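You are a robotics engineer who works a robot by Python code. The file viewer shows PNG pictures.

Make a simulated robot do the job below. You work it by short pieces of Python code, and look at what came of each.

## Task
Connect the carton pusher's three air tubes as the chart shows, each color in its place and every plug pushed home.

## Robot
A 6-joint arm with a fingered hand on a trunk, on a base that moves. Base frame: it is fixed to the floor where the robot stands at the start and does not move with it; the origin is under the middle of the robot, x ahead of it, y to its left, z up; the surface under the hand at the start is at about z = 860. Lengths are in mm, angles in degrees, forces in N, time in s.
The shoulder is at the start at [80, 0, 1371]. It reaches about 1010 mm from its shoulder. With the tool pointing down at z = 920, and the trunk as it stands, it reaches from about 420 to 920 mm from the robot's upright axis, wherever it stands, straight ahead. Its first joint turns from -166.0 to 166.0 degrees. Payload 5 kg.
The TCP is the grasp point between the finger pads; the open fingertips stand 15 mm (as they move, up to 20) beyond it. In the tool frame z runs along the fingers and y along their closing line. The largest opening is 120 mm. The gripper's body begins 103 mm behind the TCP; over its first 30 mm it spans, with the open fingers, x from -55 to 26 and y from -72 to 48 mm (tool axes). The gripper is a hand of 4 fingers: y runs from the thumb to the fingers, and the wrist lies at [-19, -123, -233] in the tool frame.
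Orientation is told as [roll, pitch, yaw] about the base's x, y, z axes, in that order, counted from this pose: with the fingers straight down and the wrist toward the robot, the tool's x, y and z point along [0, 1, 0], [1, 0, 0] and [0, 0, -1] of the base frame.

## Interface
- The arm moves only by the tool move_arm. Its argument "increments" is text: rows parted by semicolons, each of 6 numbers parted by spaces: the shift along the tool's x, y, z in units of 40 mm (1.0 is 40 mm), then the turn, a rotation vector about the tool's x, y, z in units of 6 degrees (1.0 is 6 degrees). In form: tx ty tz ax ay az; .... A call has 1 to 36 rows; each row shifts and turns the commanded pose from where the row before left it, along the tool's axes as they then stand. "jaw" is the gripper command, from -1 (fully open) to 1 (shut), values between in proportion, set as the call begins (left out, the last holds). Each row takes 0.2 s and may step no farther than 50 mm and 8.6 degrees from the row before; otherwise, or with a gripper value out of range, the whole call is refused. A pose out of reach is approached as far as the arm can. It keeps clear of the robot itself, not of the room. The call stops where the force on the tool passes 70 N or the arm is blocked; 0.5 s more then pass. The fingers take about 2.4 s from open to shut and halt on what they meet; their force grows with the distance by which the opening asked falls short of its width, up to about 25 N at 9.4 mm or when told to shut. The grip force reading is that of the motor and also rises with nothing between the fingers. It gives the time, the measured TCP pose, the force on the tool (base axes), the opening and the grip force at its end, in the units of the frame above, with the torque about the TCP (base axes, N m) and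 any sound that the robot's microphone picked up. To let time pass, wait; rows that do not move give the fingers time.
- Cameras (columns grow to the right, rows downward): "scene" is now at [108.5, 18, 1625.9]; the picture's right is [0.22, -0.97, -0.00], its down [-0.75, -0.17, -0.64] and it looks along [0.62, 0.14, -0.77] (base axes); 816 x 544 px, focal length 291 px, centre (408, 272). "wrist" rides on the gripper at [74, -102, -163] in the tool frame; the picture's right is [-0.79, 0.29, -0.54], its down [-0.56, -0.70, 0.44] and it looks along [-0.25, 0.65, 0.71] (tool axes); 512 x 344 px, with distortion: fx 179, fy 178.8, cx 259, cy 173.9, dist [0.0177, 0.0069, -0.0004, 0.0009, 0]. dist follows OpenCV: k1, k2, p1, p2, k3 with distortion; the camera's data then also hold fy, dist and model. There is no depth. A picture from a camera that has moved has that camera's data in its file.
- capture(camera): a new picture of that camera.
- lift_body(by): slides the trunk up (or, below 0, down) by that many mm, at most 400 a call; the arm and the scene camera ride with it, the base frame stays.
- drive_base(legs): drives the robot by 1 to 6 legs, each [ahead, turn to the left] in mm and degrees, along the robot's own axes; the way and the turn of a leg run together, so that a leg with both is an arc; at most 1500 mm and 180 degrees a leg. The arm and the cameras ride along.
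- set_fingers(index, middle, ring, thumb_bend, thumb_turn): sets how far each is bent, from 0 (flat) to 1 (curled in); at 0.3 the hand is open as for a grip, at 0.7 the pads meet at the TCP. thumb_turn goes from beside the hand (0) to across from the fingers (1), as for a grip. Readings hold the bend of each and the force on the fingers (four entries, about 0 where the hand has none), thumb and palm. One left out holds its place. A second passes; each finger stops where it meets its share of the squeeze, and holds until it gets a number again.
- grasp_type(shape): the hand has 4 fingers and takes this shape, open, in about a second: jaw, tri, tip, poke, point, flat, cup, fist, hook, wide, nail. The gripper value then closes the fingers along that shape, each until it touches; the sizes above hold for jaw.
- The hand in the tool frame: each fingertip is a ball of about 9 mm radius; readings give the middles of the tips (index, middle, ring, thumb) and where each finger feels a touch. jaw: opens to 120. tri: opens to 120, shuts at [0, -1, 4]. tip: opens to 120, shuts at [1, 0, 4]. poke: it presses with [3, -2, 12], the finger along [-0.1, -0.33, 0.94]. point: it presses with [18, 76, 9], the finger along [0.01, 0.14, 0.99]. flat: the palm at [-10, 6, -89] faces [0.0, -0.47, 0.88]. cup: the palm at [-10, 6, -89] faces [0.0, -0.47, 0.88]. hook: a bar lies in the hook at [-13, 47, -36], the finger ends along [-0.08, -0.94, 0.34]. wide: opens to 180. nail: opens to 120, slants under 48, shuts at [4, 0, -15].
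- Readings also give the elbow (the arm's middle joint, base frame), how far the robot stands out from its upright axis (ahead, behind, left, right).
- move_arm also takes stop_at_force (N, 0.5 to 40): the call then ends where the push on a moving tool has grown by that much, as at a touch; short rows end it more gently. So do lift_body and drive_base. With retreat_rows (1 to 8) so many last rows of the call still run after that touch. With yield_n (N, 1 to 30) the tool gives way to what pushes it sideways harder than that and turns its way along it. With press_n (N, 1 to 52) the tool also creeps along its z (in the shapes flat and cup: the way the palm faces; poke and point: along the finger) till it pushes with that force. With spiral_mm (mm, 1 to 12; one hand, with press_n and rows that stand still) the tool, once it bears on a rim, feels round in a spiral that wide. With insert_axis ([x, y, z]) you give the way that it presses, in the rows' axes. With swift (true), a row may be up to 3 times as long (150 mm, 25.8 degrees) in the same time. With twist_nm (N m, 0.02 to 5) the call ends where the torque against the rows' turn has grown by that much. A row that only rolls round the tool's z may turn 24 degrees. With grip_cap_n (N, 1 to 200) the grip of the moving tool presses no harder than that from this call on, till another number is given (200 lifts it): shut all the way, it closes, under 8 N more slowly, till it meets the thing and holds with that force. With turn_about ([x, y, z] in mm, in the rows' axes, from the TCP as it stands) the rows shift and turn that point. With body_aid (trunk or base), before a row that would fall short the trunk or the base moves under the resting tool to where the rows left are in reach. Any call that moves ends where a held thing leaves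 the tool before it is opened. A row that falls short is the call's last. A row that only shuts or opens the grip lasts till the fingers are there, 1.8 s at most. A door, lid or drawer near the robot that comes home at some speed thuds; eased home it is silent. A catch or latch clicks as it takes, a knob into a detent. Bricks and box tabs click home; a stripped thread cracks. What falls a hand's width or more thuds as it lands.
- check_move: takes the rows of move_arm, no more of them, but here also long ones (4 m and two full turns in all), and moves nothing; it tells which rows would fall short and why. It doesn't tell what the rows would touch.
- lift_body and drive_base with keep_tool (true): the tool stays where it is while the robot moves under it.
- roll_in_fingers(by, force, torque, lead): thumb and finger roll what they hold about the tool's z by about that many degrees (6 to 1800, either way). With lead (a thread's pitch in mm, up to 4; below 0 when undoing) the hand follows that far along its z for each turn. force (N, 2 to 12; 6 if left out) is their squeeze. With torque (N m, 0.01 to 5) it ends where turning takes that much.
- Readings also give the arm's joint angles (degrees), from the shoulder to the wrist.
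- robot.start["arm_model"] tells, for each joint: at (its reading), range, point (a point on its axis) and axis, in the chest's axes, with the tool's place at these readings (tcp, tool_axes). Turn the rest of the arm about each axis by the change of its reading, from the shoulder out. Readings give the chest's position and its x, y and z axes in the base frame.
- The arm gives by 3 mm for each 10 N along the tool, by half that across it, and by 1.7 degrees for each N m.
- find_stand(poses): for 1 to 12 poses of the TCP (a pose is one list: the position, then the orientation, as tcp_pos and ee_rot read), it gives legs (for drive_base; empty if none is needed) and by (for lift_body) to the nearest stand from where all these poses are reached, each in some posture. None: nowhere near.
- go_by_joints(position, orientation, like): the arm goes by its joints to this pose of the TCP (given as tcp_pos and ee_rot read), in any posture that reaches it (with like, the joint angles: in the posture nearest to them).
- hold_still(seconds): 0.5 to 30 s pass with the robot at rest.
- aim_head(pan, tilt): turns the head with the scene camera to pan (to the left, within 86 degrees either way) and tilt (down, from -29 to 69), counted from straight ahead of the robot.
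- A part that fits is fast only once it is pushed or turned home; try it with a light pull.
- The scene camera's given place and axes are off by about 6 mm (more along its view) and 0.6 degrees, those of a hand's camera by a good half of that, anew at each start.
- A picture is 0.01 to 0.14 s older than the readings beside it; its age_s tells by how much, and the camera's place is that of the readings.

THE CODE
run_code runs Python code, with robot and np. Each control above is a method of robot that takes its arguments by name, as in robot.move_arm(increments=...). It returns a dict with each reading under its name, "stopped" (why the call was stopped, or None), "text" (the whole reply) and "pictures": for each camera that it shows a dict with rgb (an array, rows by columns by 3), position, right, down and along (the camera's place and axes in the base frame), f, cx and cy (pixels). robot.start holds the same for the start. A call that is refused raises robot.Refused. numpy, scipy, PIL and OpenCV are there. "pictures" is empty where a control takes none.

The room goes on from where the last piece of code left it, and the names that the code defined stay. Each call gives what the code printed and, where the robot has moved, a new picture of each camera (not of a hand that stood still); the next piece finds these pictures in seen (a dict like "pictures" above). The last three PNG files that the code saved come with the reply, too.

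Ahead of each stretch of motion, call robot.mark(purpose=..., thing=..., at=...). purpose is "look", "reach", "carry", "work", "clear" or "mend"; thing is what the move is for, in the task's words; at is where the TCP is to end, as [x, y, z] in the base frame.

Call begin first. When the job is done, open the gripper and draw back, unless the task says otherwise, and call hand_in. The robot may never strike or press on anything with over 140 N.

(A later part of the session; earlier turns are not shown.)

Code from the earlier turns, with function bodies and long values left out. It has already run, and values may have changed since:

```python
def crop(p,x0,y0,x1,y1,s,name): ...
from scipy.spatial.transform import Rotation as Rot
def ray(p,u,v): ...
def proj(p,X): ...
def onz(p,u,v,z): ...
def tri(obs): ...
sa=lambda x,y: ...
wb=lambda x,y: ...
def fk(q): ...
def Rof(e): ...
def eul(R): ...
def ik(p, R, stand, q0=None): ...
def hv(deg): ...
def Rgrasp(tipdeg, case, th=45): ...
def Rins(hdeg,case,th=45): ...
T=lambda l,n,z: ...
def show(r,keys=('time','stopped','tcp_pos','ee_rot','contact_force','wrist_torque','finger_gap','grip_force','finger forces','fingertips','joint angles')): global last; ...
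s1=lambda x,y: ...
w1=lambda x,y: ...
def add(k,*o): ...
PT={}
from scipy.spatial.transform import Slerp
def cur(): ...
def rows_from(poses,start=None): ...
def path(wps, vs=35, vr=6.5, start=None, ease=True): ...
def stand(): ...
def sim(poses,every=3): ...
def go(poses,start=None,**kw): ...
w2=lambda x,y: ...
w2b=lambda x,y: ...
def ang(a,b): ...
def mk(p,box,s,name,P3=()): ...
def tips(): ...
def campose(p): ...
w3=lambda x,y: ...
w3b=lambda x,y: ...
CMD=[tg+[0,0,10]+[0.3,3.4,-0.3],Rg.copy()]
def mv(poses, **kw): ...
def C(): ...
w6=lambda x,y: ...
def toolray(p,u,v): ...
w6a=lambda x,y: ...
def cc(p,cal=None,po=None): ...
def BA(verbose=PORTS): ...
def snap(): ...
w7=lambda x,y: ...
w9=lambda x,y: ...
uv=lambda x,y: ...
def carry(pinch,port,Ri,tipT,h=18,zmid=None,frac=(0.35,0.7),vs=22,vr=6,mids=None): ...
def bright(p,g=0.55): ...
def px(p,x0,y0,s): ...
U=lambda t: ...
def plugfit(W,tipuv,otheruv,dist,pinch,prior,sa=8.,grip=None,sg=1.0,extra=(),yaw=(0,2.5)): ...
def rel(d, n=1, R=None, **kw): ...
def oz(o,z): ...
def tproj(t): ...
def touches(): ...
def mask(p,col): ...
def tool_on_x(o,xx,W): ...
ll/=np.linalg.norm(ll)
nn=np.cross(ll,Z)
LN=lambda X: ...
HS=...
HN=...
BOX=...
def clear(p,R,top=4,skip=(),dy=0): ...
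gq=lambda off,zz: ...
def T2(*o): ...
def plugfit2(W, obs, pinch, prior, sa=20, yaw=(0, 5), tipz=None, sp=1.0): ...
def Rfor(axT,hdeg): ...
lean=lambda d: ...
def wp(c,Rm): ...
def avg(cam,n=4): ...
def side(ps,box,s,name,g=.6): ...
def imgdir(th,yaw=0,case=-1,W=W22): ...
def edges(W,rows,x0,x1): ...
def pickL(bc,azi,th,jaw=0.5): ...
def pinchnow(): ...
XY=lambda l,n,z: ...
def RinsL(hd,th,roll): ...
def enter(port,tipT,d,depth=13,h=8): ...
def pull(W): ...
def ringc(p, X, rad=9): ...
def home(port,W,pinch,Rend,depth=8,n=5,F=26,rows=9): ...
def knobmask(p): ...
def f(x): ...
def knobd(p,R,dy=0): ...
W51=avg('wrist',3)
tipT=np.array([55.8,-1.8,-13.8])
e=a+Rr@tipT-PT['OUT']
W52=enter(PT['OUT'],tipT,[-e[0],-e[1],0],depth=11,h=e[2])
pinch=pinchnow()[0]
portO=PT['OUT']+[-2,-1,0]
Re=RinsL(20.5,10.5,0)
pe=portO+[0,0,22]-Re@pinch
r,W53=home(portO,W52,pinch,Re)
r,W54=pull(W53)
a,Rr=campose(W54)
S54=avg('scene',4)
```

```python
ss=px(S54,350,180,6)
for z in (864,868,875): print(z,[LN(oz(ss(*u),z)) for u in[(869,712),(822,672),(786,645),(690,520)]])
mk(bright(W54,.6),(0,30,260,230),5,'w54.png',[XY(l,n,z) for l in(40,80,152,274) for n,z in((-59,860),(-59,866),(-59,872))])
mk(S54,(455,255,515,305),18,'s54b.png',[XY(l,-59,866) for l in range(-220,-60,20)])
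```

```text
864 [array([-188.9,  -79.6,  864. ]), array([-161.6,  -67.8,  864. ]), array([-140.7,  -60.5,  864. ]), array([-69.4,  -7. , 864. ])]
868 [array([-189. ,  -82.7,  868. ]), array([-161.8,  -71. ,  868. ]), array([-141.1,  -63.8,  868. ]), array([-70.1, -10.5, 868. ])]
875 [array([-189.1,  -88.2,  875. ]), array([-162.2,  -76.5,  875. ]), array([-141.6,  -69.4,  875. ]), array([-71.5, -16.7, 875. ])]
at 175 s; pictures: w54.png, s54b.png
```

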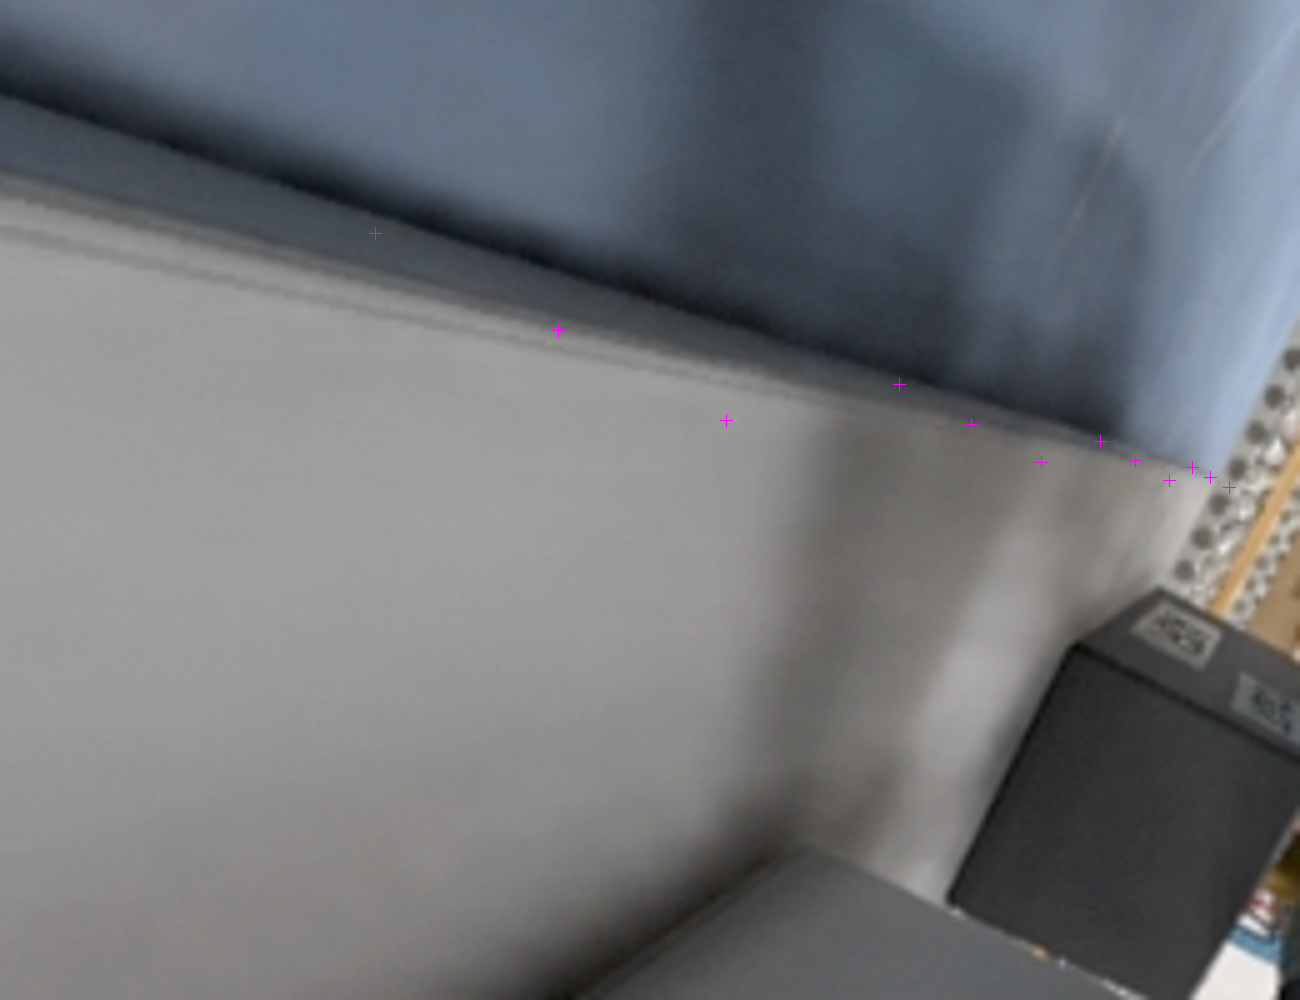

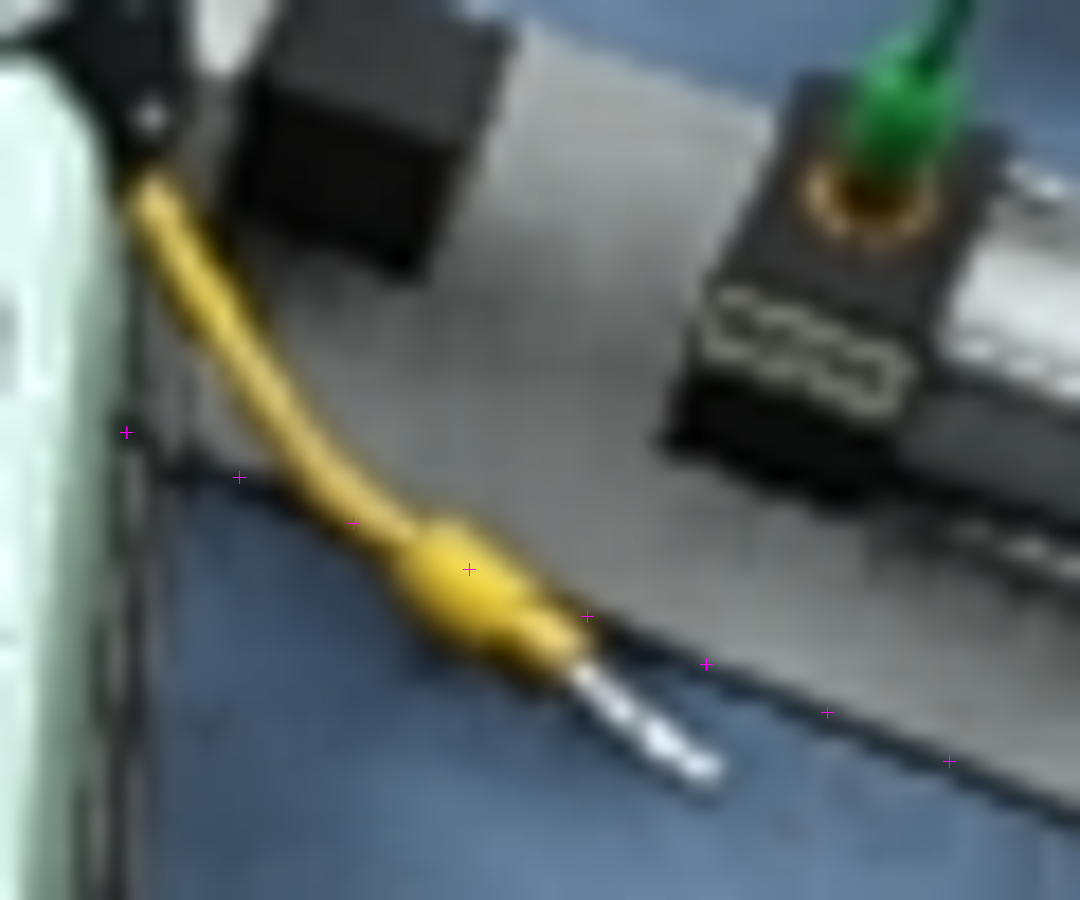

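```python
BOX['plugOUT']=([172,188],[-8,8],[919,950]);BOX['plate']=([-455,274],[-60,60],[850,866])
HS_n=list(HS)
HS_w=list(HS)
for nm,seg in {'idx tip':([8,69,4],[8,68,-18],9.5),'idx mid':([8,68,-18],[8,64,-42],11),'idx prox':([8,64,-42],[8,45,-90],12),'th tip':([0,-70,2],[1,-68,-25],12),'th prox':([1,-68,-25],[3,-55,-61],15),'th base':([3,-55,-61],[3,-42,-102],23)}.items(): HS_w[HN.index(nm)]=seg
def clearw(p,R,top=3,**k):
    global HS
    HS=HS_w
    try: return clear(p,R,top,**k)
    finally: HS=HS_n
TUBE=np.array([XY(*t) for t in[(180,0,950),(172,-3,990),(140,-10,1015),(90,-18,1000),(30,-27,960),(-30,-35,920),(-80,-45,888),(-120,-60,873)]])
def tubed(p,R,H,T=None):
    T=TUBE if T is None else T
    s=np.linspace(0,len(T)-1,60);TT=np.array([np.interp(s,np.arange(len(T)),T[:,i]) for i in range(3)]).T
    out=[]
    for nm,(u,v,rad) in zip(HN,H):
        X=p+(np.array(u,float)+np.linspace(0,1,7)[:,None]*(np.array(v,float)-u))@R.T
        out.append((round(float(np.linalg.norm(X[:,None]-TT[None],axis=2).min()-rad-3),1),nm))
    return sorted(out)[:2]
a,Rr=campose(W54)
Rk=Rgrasp(239,-1,42)
IT=np.array([8,69,4.])
pk=XY(-145,-47,876.5)-Rk@IT
print('rake pose',LN(pk),clearw(pk,Rk,6),tubed(pk,Rk,HS_w))
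SL=Slerp([0,1],Rot.from_matrix([Rr,Rk]));print('angle',np.degrees(Rot.from_matrix(Rk@Rr.T).magnitude()))
p1=a+[0,0,14]-Rr[:,2]*36-nn*6
PC_=path([(p1,Rr),(XY(130,-100,985),SL(.1).as_matrix()),(XY(10,-150,990),SL(.55).as_matrix()),(pk+[0,0,75]+25*ll-15*nn,SL(.93).as_matrix()),(pk+[0,0,42],Rk)],start=(a+[0,0,2],Rr),vs=25,vr=7)
print(len(PC_));sim(PC_,2)
for i,(p,R) in enumerate(PC_):
    print(i,LN(p),(clear(p,R,2) if i<4 else clearw(p,R,2)),knobd(p,R)[0] if i<5 else '',tubed(p,R,HS_n if i<4 else HS_w)[0])
```

```text
rake pose [-130.3 -114.5  884.8] [(1.0, 'idx tip', 'plate'), (7.0, 'idx tip', 'table'), (11.3, 'th tip', 'table'), (15.8, 'idx mid', 'plate'), (16.3, 'idx prox', 'sol'), (16.4, 'idx tip', 'rear')] [(13.2, 'idx tip'), (13.5, 'idx mid')]
angle 143.49814497168813
27
0 [1013.   377.5  942.6] [  -3.2   28.2   74.2   72.1  -58.8 -153.5] 0.0 elb [504.8 168.8 969.6] wr [ 844.7  183.6 1004.5]
2 [970.2 367.2 961.8] [  -2.9   21.3   88.4   67.4  -59.6 -144.1] 0.0 elb [462.3 166.2 944.8] wr [ 795.   179.3 1023.1]
4 [921.8 360.  980.1] [  -5.1   12.8  104.    57.9  -55.2 -129.9] 0.0 elb [406.4 168.7 921.8] wr [ 726.1  193.2 1040.6]
6 [890.6 349.6 985.9] [  -8.7    6.5  113.7   44.6  -48.5 -114.5] 0.0 elb [362.2 170.7 910. ] wr [ 672.4  214.2 1047.4]
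8 [867.6 333.2 987.6] [-14.4   1.9 120.5  21.4 -42.5 -90.5] 0.0 elb [329.  171.2 904.5] wr [ 628.   244.  1053.9]
10 [848.2 312.4 988.8] [-20.3  -0.2 124.7  -4.7 -43.8 -64.1] 0.0 elb [313.5 171.3 902.8] wr [ 598.1  272.4 1063.5]
12 [833.2 288.9 989.6] [-25.3   0.2 126.6 -25.4 -51.8 -43.6] 0.0 elb [315.3 175.7 903.1] wr [ 583.7  298.6 1075.9]
14 [823.  264.3 990. ] [-28.6   3.  126.3 -38.9 -62.7 -30.5] 0.0 elb [331.3 186.9 905.5] wr [ 585.6  321.6 1090.5]
16 [817.6 239.6 989.4] [-29.8   7.3 123.9 -47.5 -73.9 -22.2] 0.0 elb [357.3 202.8 911.2] wr [ 602.8  339.7 1106. ]
18 [813.4 212.4 985.5] [-29.   11.9 120.2 -53.1 -84.  -16.1] 0.0 elb [386.  216.8 919.8] wr [ 630.7  348.5 1119.2]
20 [810.2 183.4 978.1] [-26.5  16.5 115.4 -56.7 -92.8 -10.8] 0.0 elb [416.3 225.4 930.8] wr [ 667.4  346.5 1128.9]
22 [808.4 153.7 967.3] [ -22.7   21.   109.3  -58.5 -100.6   -5.5] 0.0 elb [447.6 227.2 944. ] wr [ 711.   333.4 1134.5]
24 [810.4 123.9 947.8] [ -18.1   24.8  101.8  -58.4 -106.     0.8] 0.0 elb [475.3 220.6 957. ] wr [ 757.6  309.1 1128.5]
26 [815.6 108.6 926.8] [ -15.6   26.3   96.4  -57.2 -106.9    5.3] 0.0 elb [486.3 214.2 962.2] wr [ 783.   293.2 1113. ]
0 [182.6   1.  942.6] [(6.4, 'th tip', 'plugOUT'), (9.3, 'idx tip', 'plugOUT')] (20.0, 'idx tip') (11.2, 'ring mid')
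1 [171.4 -17.3 952.5] [(18.8, 'th tip', 'plugOUT'), (22.8, 'th tip', 'air')] (40.5, 'idx tip') (15.2, 'th base')
2 [160.9 -37.3 961.8] [(36.4, 'th tip', 'air'), (38.7, 'camera', 'table')] (62.2, 'idx tip') (20.9, 'th base')
3 [150.5 -60.1 971.6] [(47.9, 'camera', 'table'), (49.3, 'th prox', 'valve')] (86.5, 'idx tip') (25.5, 'th prox')
4 [140.6 -81.8 980.1] [(50.5, 'th tip', 'valve'), (56.0, 'camera', 'table')] (109.9, 'idx tip') (15.9, 'th tip')
5 [131.3 -98.3 984.8] [(60.7, 'camera', 'table'), (63.6, 'th tip', 'valve')]  (32.2, 'th tip')
6 [ 122.  -108.9  985.9] [(62.5, 'camera', 'table'), (74.6, 'th tip', 'valve')]  (47.7, 'th tip')
7 [ 111.5 -118.3  986.8] [(65.2, 'camera', 'table'), (86.9, 'th tip', 'valve')]  (63.5, 'th tip')
8 [  99.9 -126.5  987.6] [(70.3, 'camera', 'table'), (99.8, 'th tip', 'valve')]  (78.6, 'th tip')
9 [  87.5 -133.6  988.3] [(77.6, 'camera', 'table'), (103.0, 'th tip', 'table')]  (93.0, 'th tip')
10 [  74.6 -139.4  988.8] [(86.3, 'camera', 'table'), (102.2, 'th tip', 'table')]  (105.7, 'idx tip')
11 [  61.2 -144.   989.3] [(95.8, 'camera', 'table'), (101.5, 'th tip', 'table')]  (99.8, 'idx tip')
12 [  47.8 -147.4  989.6] [(101.1, 'th tip', 'table'), (104.7, 'camera', 'table')]  (93.0, 'idx tip')
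13 [  34.4 -149.5  989.8] [(100.9, 'th tip', 'table'), (109.6, 'th prox', 'table')]  (85.6, 'idx tip')
14 [  21.3 -150.3  990. ] [(100.8, 'th tip', 'table'), (108.0, 'idx tip', 'valve')]  (78.0, 'idx tip')
15 [   8.8 -149.9  990. ] [(101.0, 'th tip', 'table'), (103.0, 'idx tip', 'valve')]  (70.8, 'idx tip')
16 [  -3.9 -148.7  989.4] [(90.2, 'idx tip', 'tubeA'), (96.6, 'idx tip', 'plugA')]  (64.5, 'idx tip')
17 [ -17.3 -147.2  987.9] [(78.2, 'idx tip', 'tubeA'), (85.3, 'idx tip', 'plugA')]  (59.8, 'idx tip')
18 [ -31.2 -145.3  985.5] [(70.1, 'idx tip', 'tubeA'), (77.1, 'idx tip', 'plugA')]  (57.0, 'idx tip')
19 [ -45.4 -143.   982.2] [(64.9, 'idx tip', 'tubeA'), (69.4, 'idx tip', 'tubeB')]  (56.1, 'idx tip')
20 [ -59.9 -140.3  978.1] [(59.4, 'idx tip', 'tubeB'), (62.6, 'idx tip', 'plugB')]  (56.5, 'idx tip')
21 [ -74.5 -137.3  973.1] [(54.6, 'idx tip', 'tubeB'), (55.7, 'idx tip', 'plugB')]  (58.0, 'idx tip')
22 [ -89.  -133.9  967.3] [(52.9, 'idx mid', 'tubeB'), (53.3, 'idx tip', 'valve')]  (59.5, 'idx tip')
23 [-103.4 -130.1  960.8] [(50.4, 'idx mid', 'loopG'), (51.9, 'idx tip', 'loopG')]  (61.3, 'idx tip')
24 [-117.1 -123.8  947.8] [(39.8, 'idx tip', 'rear'), (43.6, 'idx prox', 'loopG')]  (53.7, 'idx tip')
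25 [-126.3 -117.3  933.1] [(22.1, 'idx tip', 'rear'), (34.8, 'idx mid', 'rear')]  (44.2, 'idx tip')
26 [-130.3 -114.5  926.8] [(16.4, 'idx tip', 'rear'), (25.9, 'idx mid', 'rear')]  (41.0, 'idx tip')
at 175 s; pictures: none, as the robot has not moved
```

```python
a,Rr=campose(W54)
CMD[0],CMD[1]=a+[0.4,1.5,3.2],Rr
robot.mark(purpose='clear',thing='yellow plug in OUT',at=list(PC_[4][0]))
r=mv([(a+[0,0,2],Rr)]*3,jaw=0.5)
if last['finger_gap']>20:
    r=mv(PC_[:5],jaw=0.5)
S55=avg('scene',4)
mk(S55,(350,180,550,340),6,'s55.png',[PT['P']])
```

```text
{'time': 175.7, 'stopped': None, 'tcp_pos': [1022.4, 379.9, 936.9], 'ee_rot': [-79.6, -0.1, 110.5], 'contact_force': [-0.1, -0.2, 0.4], 'wrist_torque': [0.02, 0.0, -0.03], 'finger_gap': 27.7, 'grip_force': 0.0, 'finger forces': [0.0, 0.1, 0.0, 0.0, 0.0, 0.0], 'fingertips': [[3.7, 21.7, -14.6], [-11.1, -3.1, -64.5], [-32.6, -6.8, -73.8], [1.4, -23.5, -16.8]], 'joint angles': [-3.3, 29.6, 0.0, 70.7, 73.6, -58.1, -156.1]}
   err [-0.8 -0.7 -0.5] [ 0.1 -0.2  0.1]
{'time': 177.2, 'stopped': None, 'tcp_pos': [920.0, 355.5, 981.4], 'ee_rot': [-78.1, -3.0, 101.3], 'contact_force': [0.4, -0.1, -0.7], 'wrist_torque': [-0.03, 0.03, 0.02], 'finger_gap': 31.1, 'grip_force': 0.1, 'finger forces': [0.0, 0.1, 0.0, 0.0, 0.0, 0.1], 'fingertips': [[3.7, 24.9, -15.5], [-11.6, -4.0, -56.4], [-32.9, -7.7, -65.9], [2.6, -25.2, -16.3]], 'joint angles': [-4.3, 12.7, 0.0, 104.3, 58.5, -56.2, -130.4]}
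   err [-1.8 -4.5  1.3] [-0.1 -0.1  0.3]
at 177 s; pictures: scene, wrist, s55.png
```

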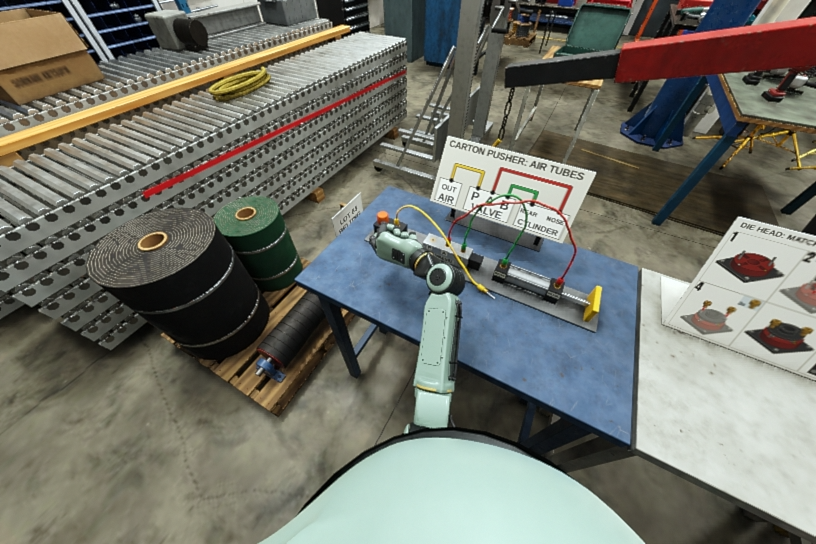

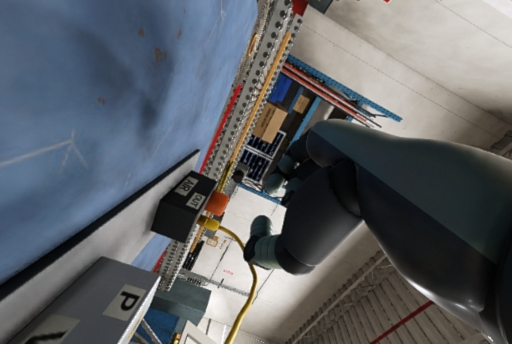

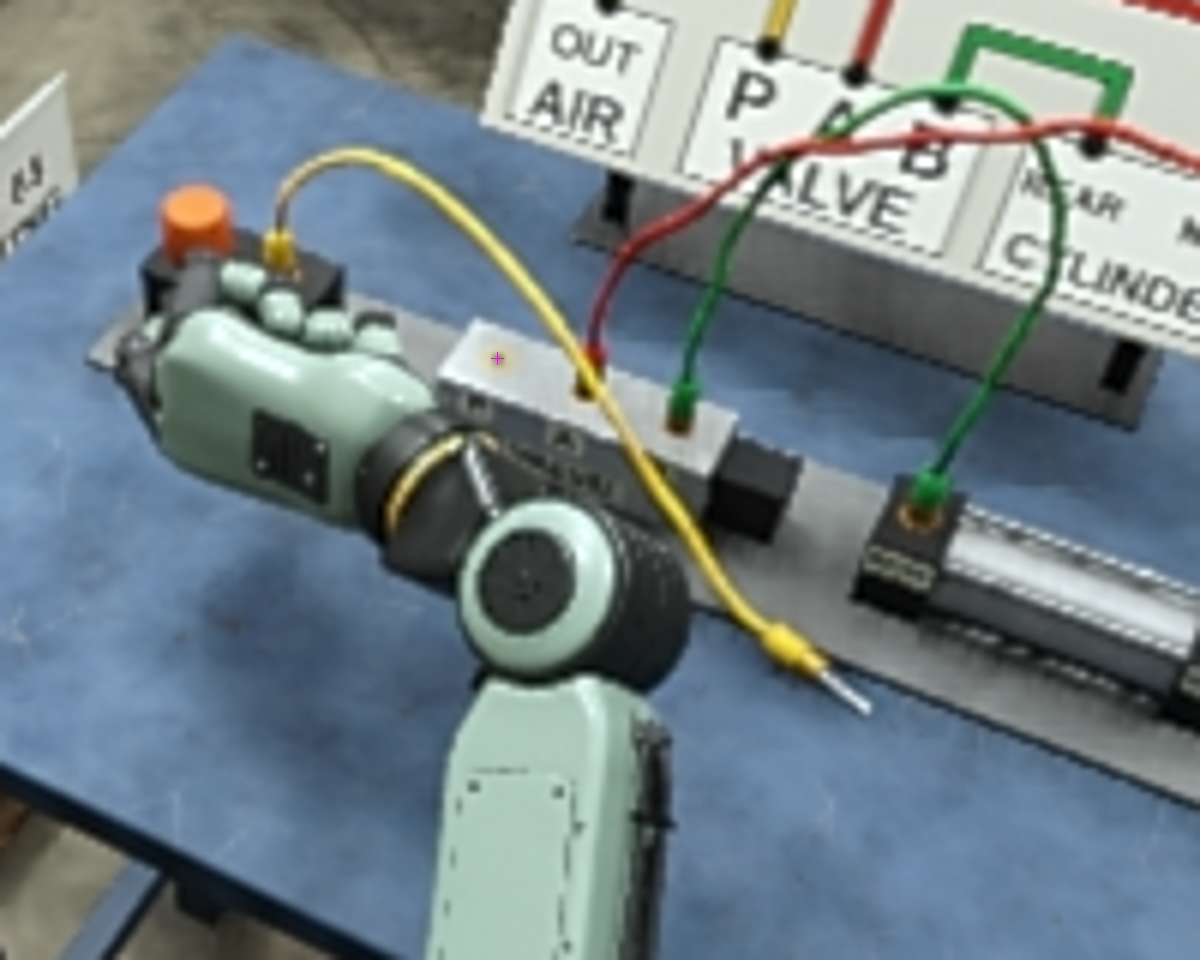

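```python
THING='yellow tube, free plug'
robot.mark(purpose='reach',thing=THING,at=list(pk))
r=mv(PC_[5:],jaw=-1)
W56=avg('wrist',3);S56=avg('scene',4)
mk(W56,(150,60,400,260),5,'w56.png',[XY(-141,-68,871),XY(-189,-80,863)])
mk(S56,(430,220,550,330),9,'s56.png',tips())
```

```text
{'time': 182.1, 'stopped': None, 'tcp_pos': [814.3, 108.2, 926.7], 'ee_rot': [-42.0, -0.2, -30.9], 'contact_force': [-0.1, 0.2, 0.4], 'wrist_torque': [-0.02, -0.01, -0.03], 'finger_gap': 109.5, 'grip_force': 0.0, 'finger forces': [0.0, 0.0, 0.0, 0.1, 0.1, 0.0], 'fingertips': [[0.3, 68.5, 2.1], [-11.6, -4.0, -56.4], [-32.9, -7.7, -65.9], [0.0, -69.5, 2.2]], 'joint angles': [-15.4, 26.1, 0.0, 96.5, -57.1, -106.6, 5.3]}
   err [-1.3 -0.4 -0.1] [-0.1 -0.2  0.1]
at 186 s; pictures: scene, wrist, w56.png, s56.png
```

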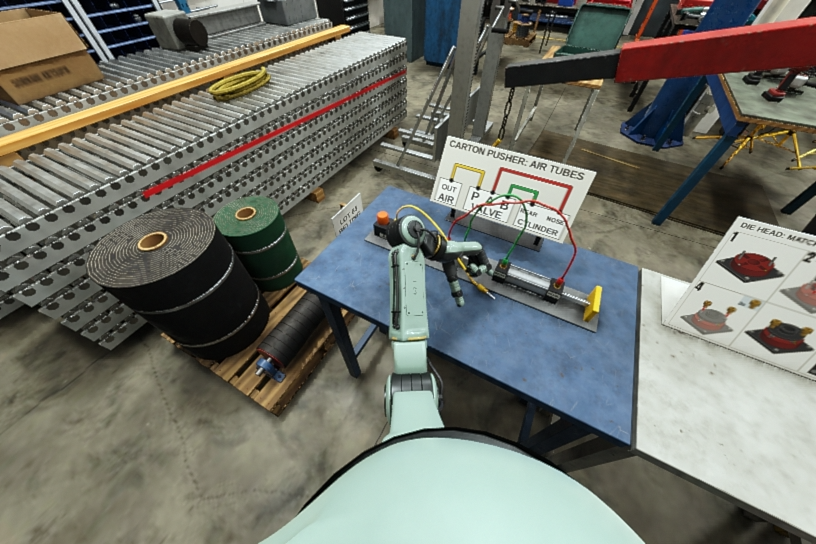

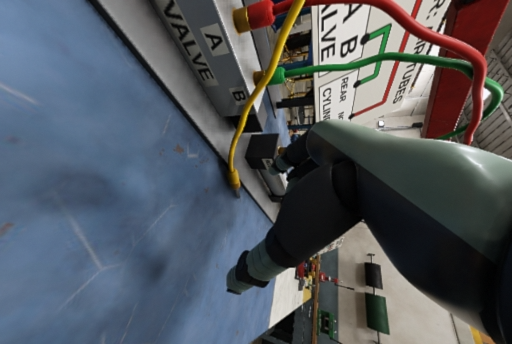

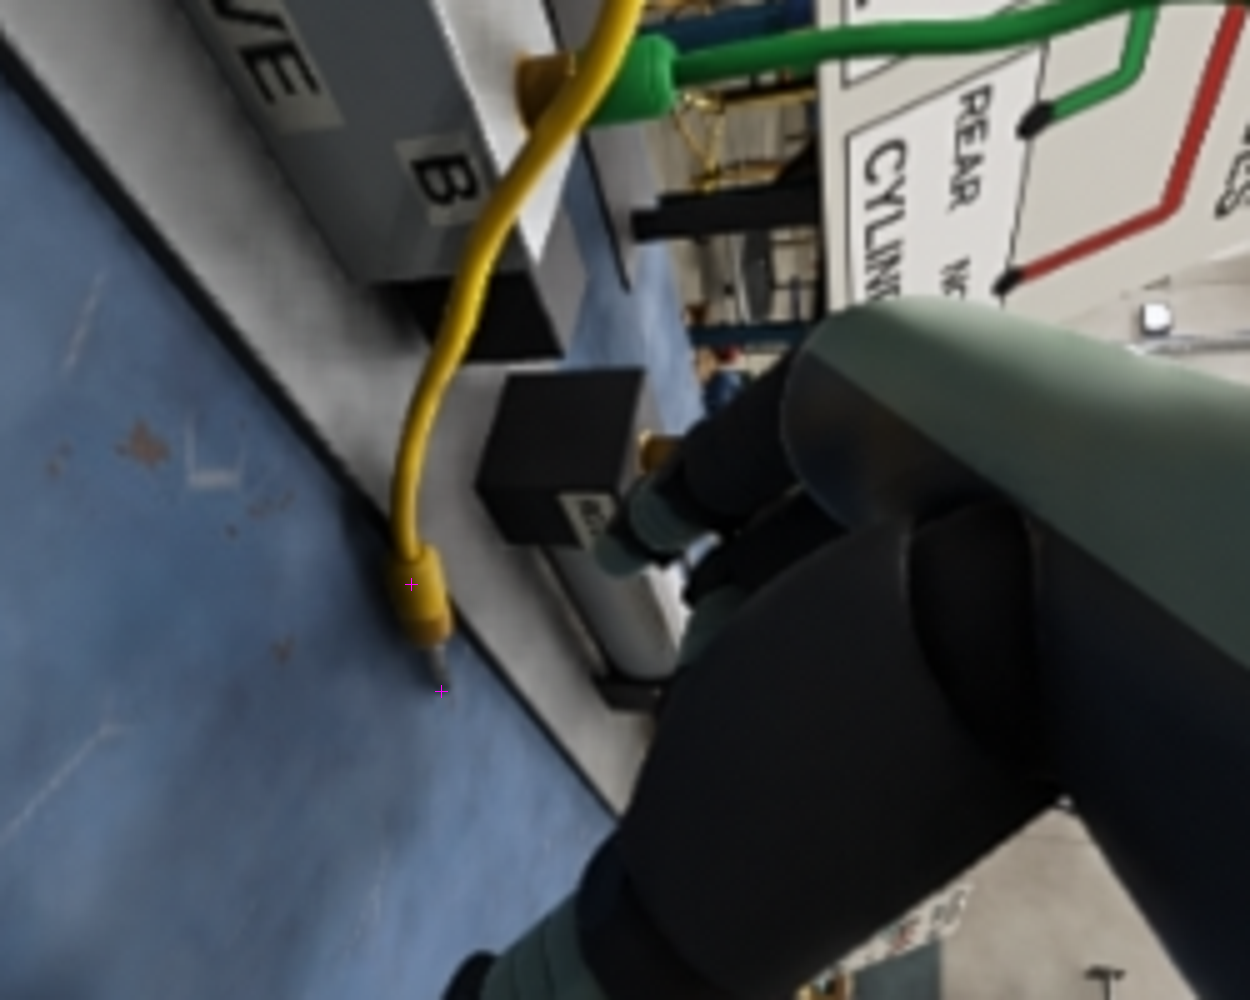

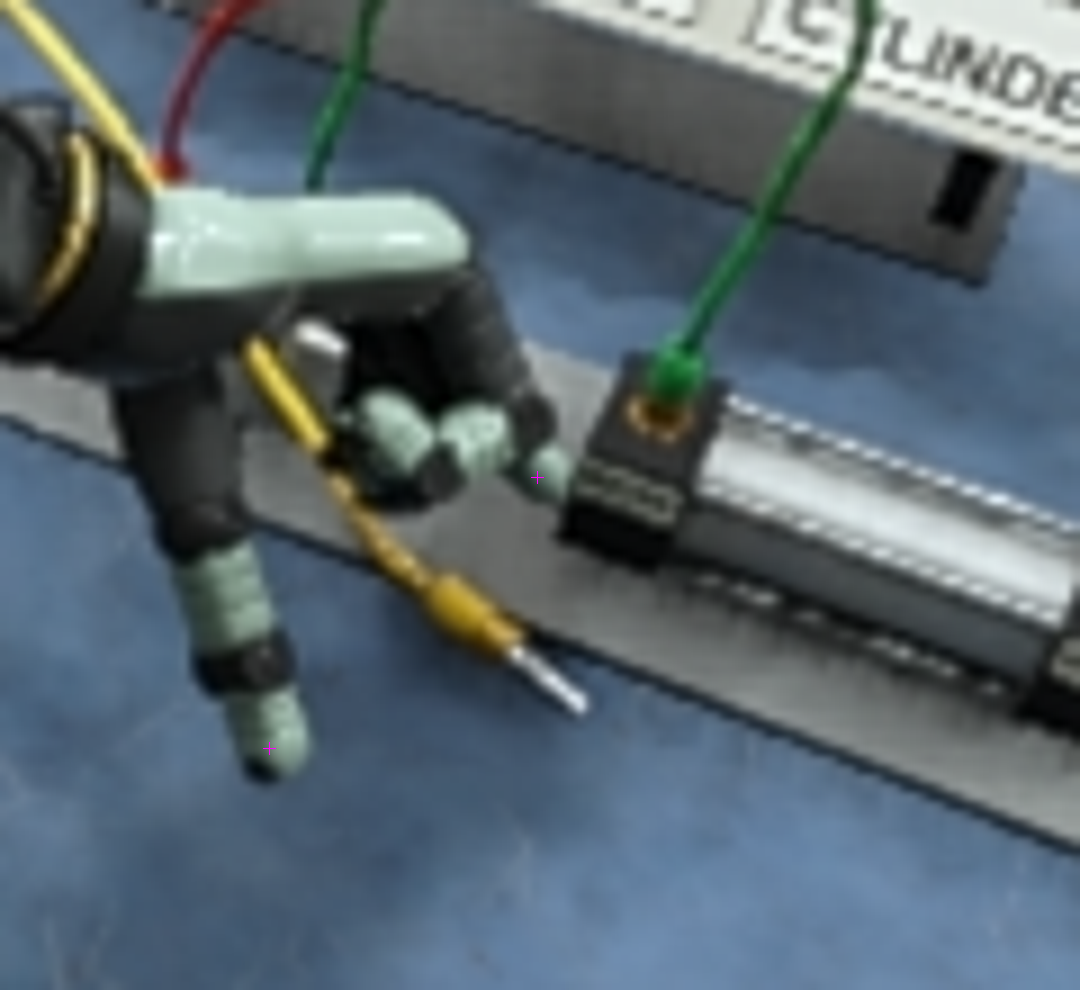

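```python
ww=px(W56,150,60,5);ss=px(S56,430,220,9)
B_=T2(ww(417,583),ss(463,607));Tp=T2(ww(443,688),ss(588,712));print(B_,Tp)
B_=B_[0] if isinstance(B_,tuple) else B_;Tp=Tp[0] if isinstance(Tp,tuple) else Tp
print(LN(B_),LN(Tp),np.linalg.norm(B_-Tp),np.degrees(np.arctan2(*(Tp-B_)[[1,0]])),[LN(t) for t in tips()])
# tube course
s5=px(S55,350,180,6)
sc_pts=np.array([(555,320),(592,385),(630,445),(668,500),(705,560),(735,605),(765,633)],float)
wr=np.array([(301,0),(288,25),(278,50),(272,72),(258,90),(247,108),(241,128),(234,143),(231,158),(232,170)],float)
s=np.linspace(0,len(wr)-1,200);wrd=np.array([np.interp(s,np.arange(len(wr)),wr[:,i]) for i in range(2)]).T
TT=[]
for u in sc_pts:
    best=None
    for z in np.arange(866,1020,1.):
        X=oz(s5(*u),z);d=np.linalg.norm(wrd-proj(cc(W56),X),axis=1).min()
        if best is None or d<best[0]: best=(d,X)
    print(LN(best[1]),round(best[0],1));TT.append(best[1])
```

```text
(array([858.1,  84. , 872.3]), array([0.3, 0.3])) (array([833.4,  41. , 862.5]), array([0.4, 0.4]))
[-142.3  -66.9  872.3] [-190.4  -78.7  862.5] 50.599324357416684 -119.88334954722681 [array([-149.8,  -49.8,  925.2]), array([-114.7, -183.2,  924.8])]
[ 12.  -23.4 982. ] 23.3
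[-13.6 -31.9 958. ] 0.3
[-39.2 -38.5 935. ] 0.3
[-64.1 -43.3 913. ] 0.5
[-90.6 -53.4 893. ] 0.2
[-112.2  -64.6  883. ] 0.2
[-130.   -66.6  874. ] 2.0
at 186 s; pictures: none, as the robot has not moved
```

```python
TUBE=np.array([XY(*t) for t in[(180,0,950),(172,-3,990),(130,-8,1020),(70,-16,1010),(20,-25,983),(-14,-32,958),(-39,-38.5,935),(-64,-43,913),(-90,-53,893),(-112,-64,883)]])
IT=np.array(last['fingertips'][0])
a,Rr=campose(W56);off=CMD[0]-a;print(off)
pk=XY(-144,-46.5,878.5)-Rk@IT
HS_w[0]=([0.3,68.5,2.1],[2,68,-18],9.5);HS_w[1]=([2,68,-18],[4,64,-42],11);HS_w[2]=([4,64,-42],[8,45,-90],12)
print(clearw(pk,Rk,5),tubed(pk,Rk,HS_w))
r=mv(path([(pk+[0,0,14]+off*.5,Rk),(pk+off*.5,Rk)],start=C(),vs=12))
W57=snap();print([LN(t) for t in tips()],LN(campose(W57)[0]+Rk@IT),touches())
mk(bright(W57,.7),(200,110,340,230),8,'w57.png')
```

```text
[ 0.7  2.4 -0.7]
[(3.0, 'idx tip', 'plate'), (6.8, 'th tip', 'table'), (9.0, 'idx tip', 'table'), (14.7, 'idx prox', 'sol'), (15.3, 'idx mid', 'plate')] [(12.0, 'idx prox'), (13.5, 'idx mid')]
{'time': 189.5, 'stopped': None, 'tcp_pos': [818.6, 112.4, 879.1], 'ee_rot': [-42.0, -0.2, -30.8], 'contact_force': [0.5, 0.1, -0.5], 'wrist_torque': [-0.01, -0.03, 0.01], 'finger_gap': 109.5, 'grip_force': 0.1, 'finger forces': [0.1, 0.1, 0.1, 0.1, 0.0, 0.0], 'fingertips': [[0.3, 68.5, 2.1], [-11.6, -4.0, -56.4], [-32.9, -7.7, -65.9], [0.0, -69.5, 2.2]], 'joint angles': [-15.9, 24.1, 0.0, 91.3, -55.7, -102.9, 11.8]}
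   err [-0.9 -1.8 -0.8] [-0.1 -0.2  0.2]
[array([-144.5,  -46.8,  877.6]), array([-109.6, -180.3,  877.2])] [-144.5  -46.9  878.8] [None, None, None, None]
at 190 s; pictures: scene, wrist, w57.png
```

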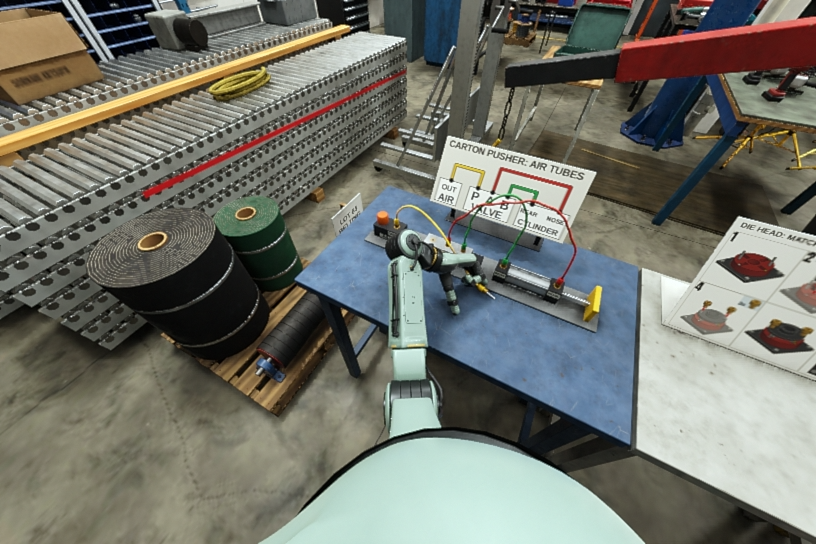

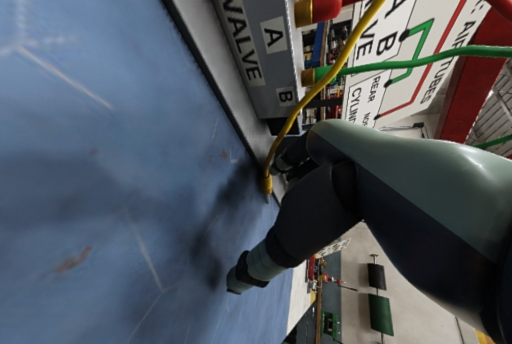

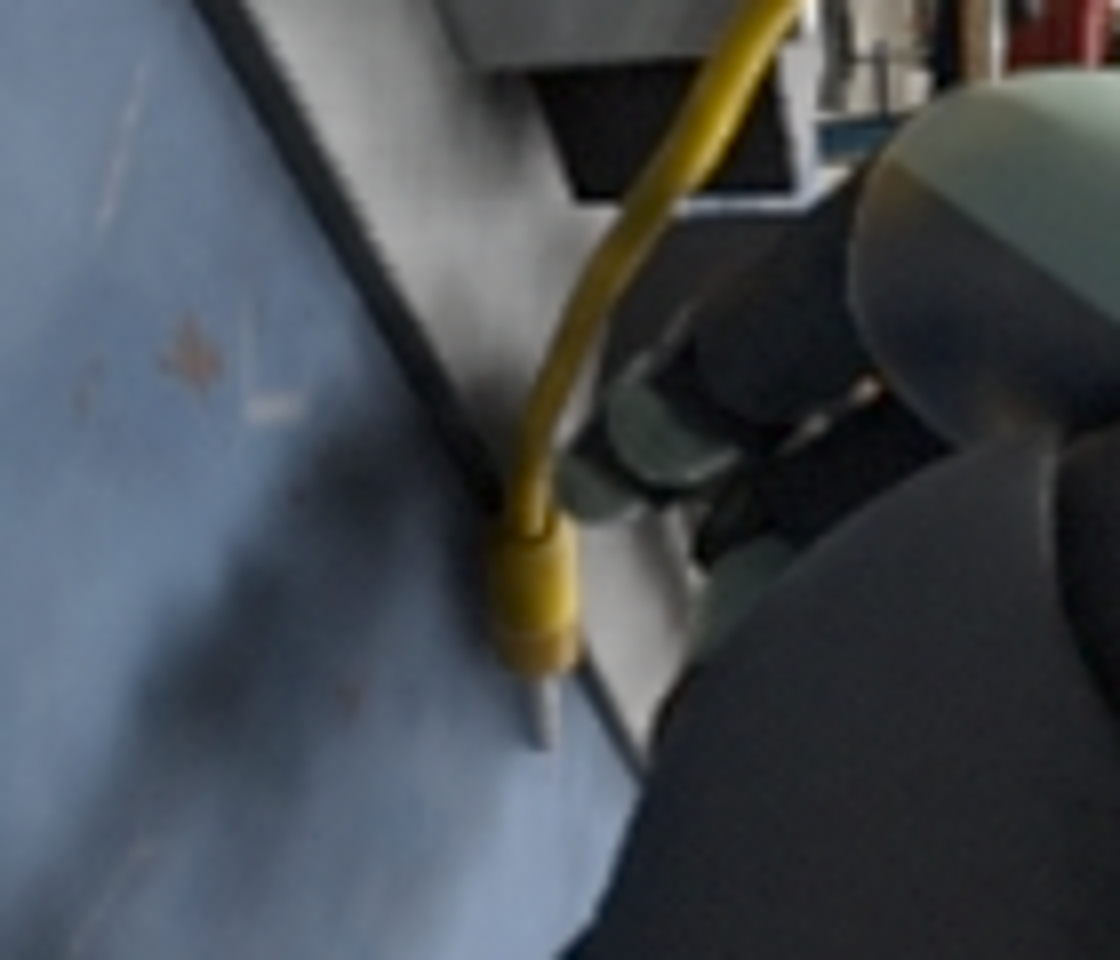

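```python
p,R=C();yv=R[:,1]
dz=[0,0,-0.5,-2,-3.8,-5,-5.3,-5.3]
r=mv([(p-yv*14*(i+1)/8+[0,0,dz[i]],R) for i in range(8)],jaw=0.05)
W58=avg('wrist',3);S58=avg('scene',4);print([LN(t) for t in tips()],touches())
mk(bright(W58,.7),(200,120,340,240),8,'w58.png')
mk(S58,(430,240,530,330),10,'s58.png',tips())
```

```text
{'time': 194.5, 'stopped': None, 'tcp_pos': [807.0, 119.2, 872.3], 'ee_rot': [-42.0, -0.2, -30.8], 'contact_force': [-0.3, -0.1, 0.2], 'wrist_torque': [0.01, 0.03, -0.03], 'finger_gap': 56.5, 'grip_force': 0.0, 'finger forces': [0.1, 0.0, 0.0, 0.1, 0.0, 0.1], 'fingertips': [[1.1, 36.9, -7.0], [-10.9, -4.0, -55.7], [-32.9, -7.7, -65.9], [1.8, -36.6, -9.0]], 'joint angles': [-17.0, 22.5, 0.0, 92.7, -56.0, -103.5, 12.5]}
   err [-0.5 -2.2 -2.3] [-0.1 -0.2  0.2]
[array([-126.6,  -88.7,  876.9]), array([-106.1, -159.2,  877.7])] [None, None, None, None]
at 195 s; pictures: scene, wrist, w58.png, s58.png
```

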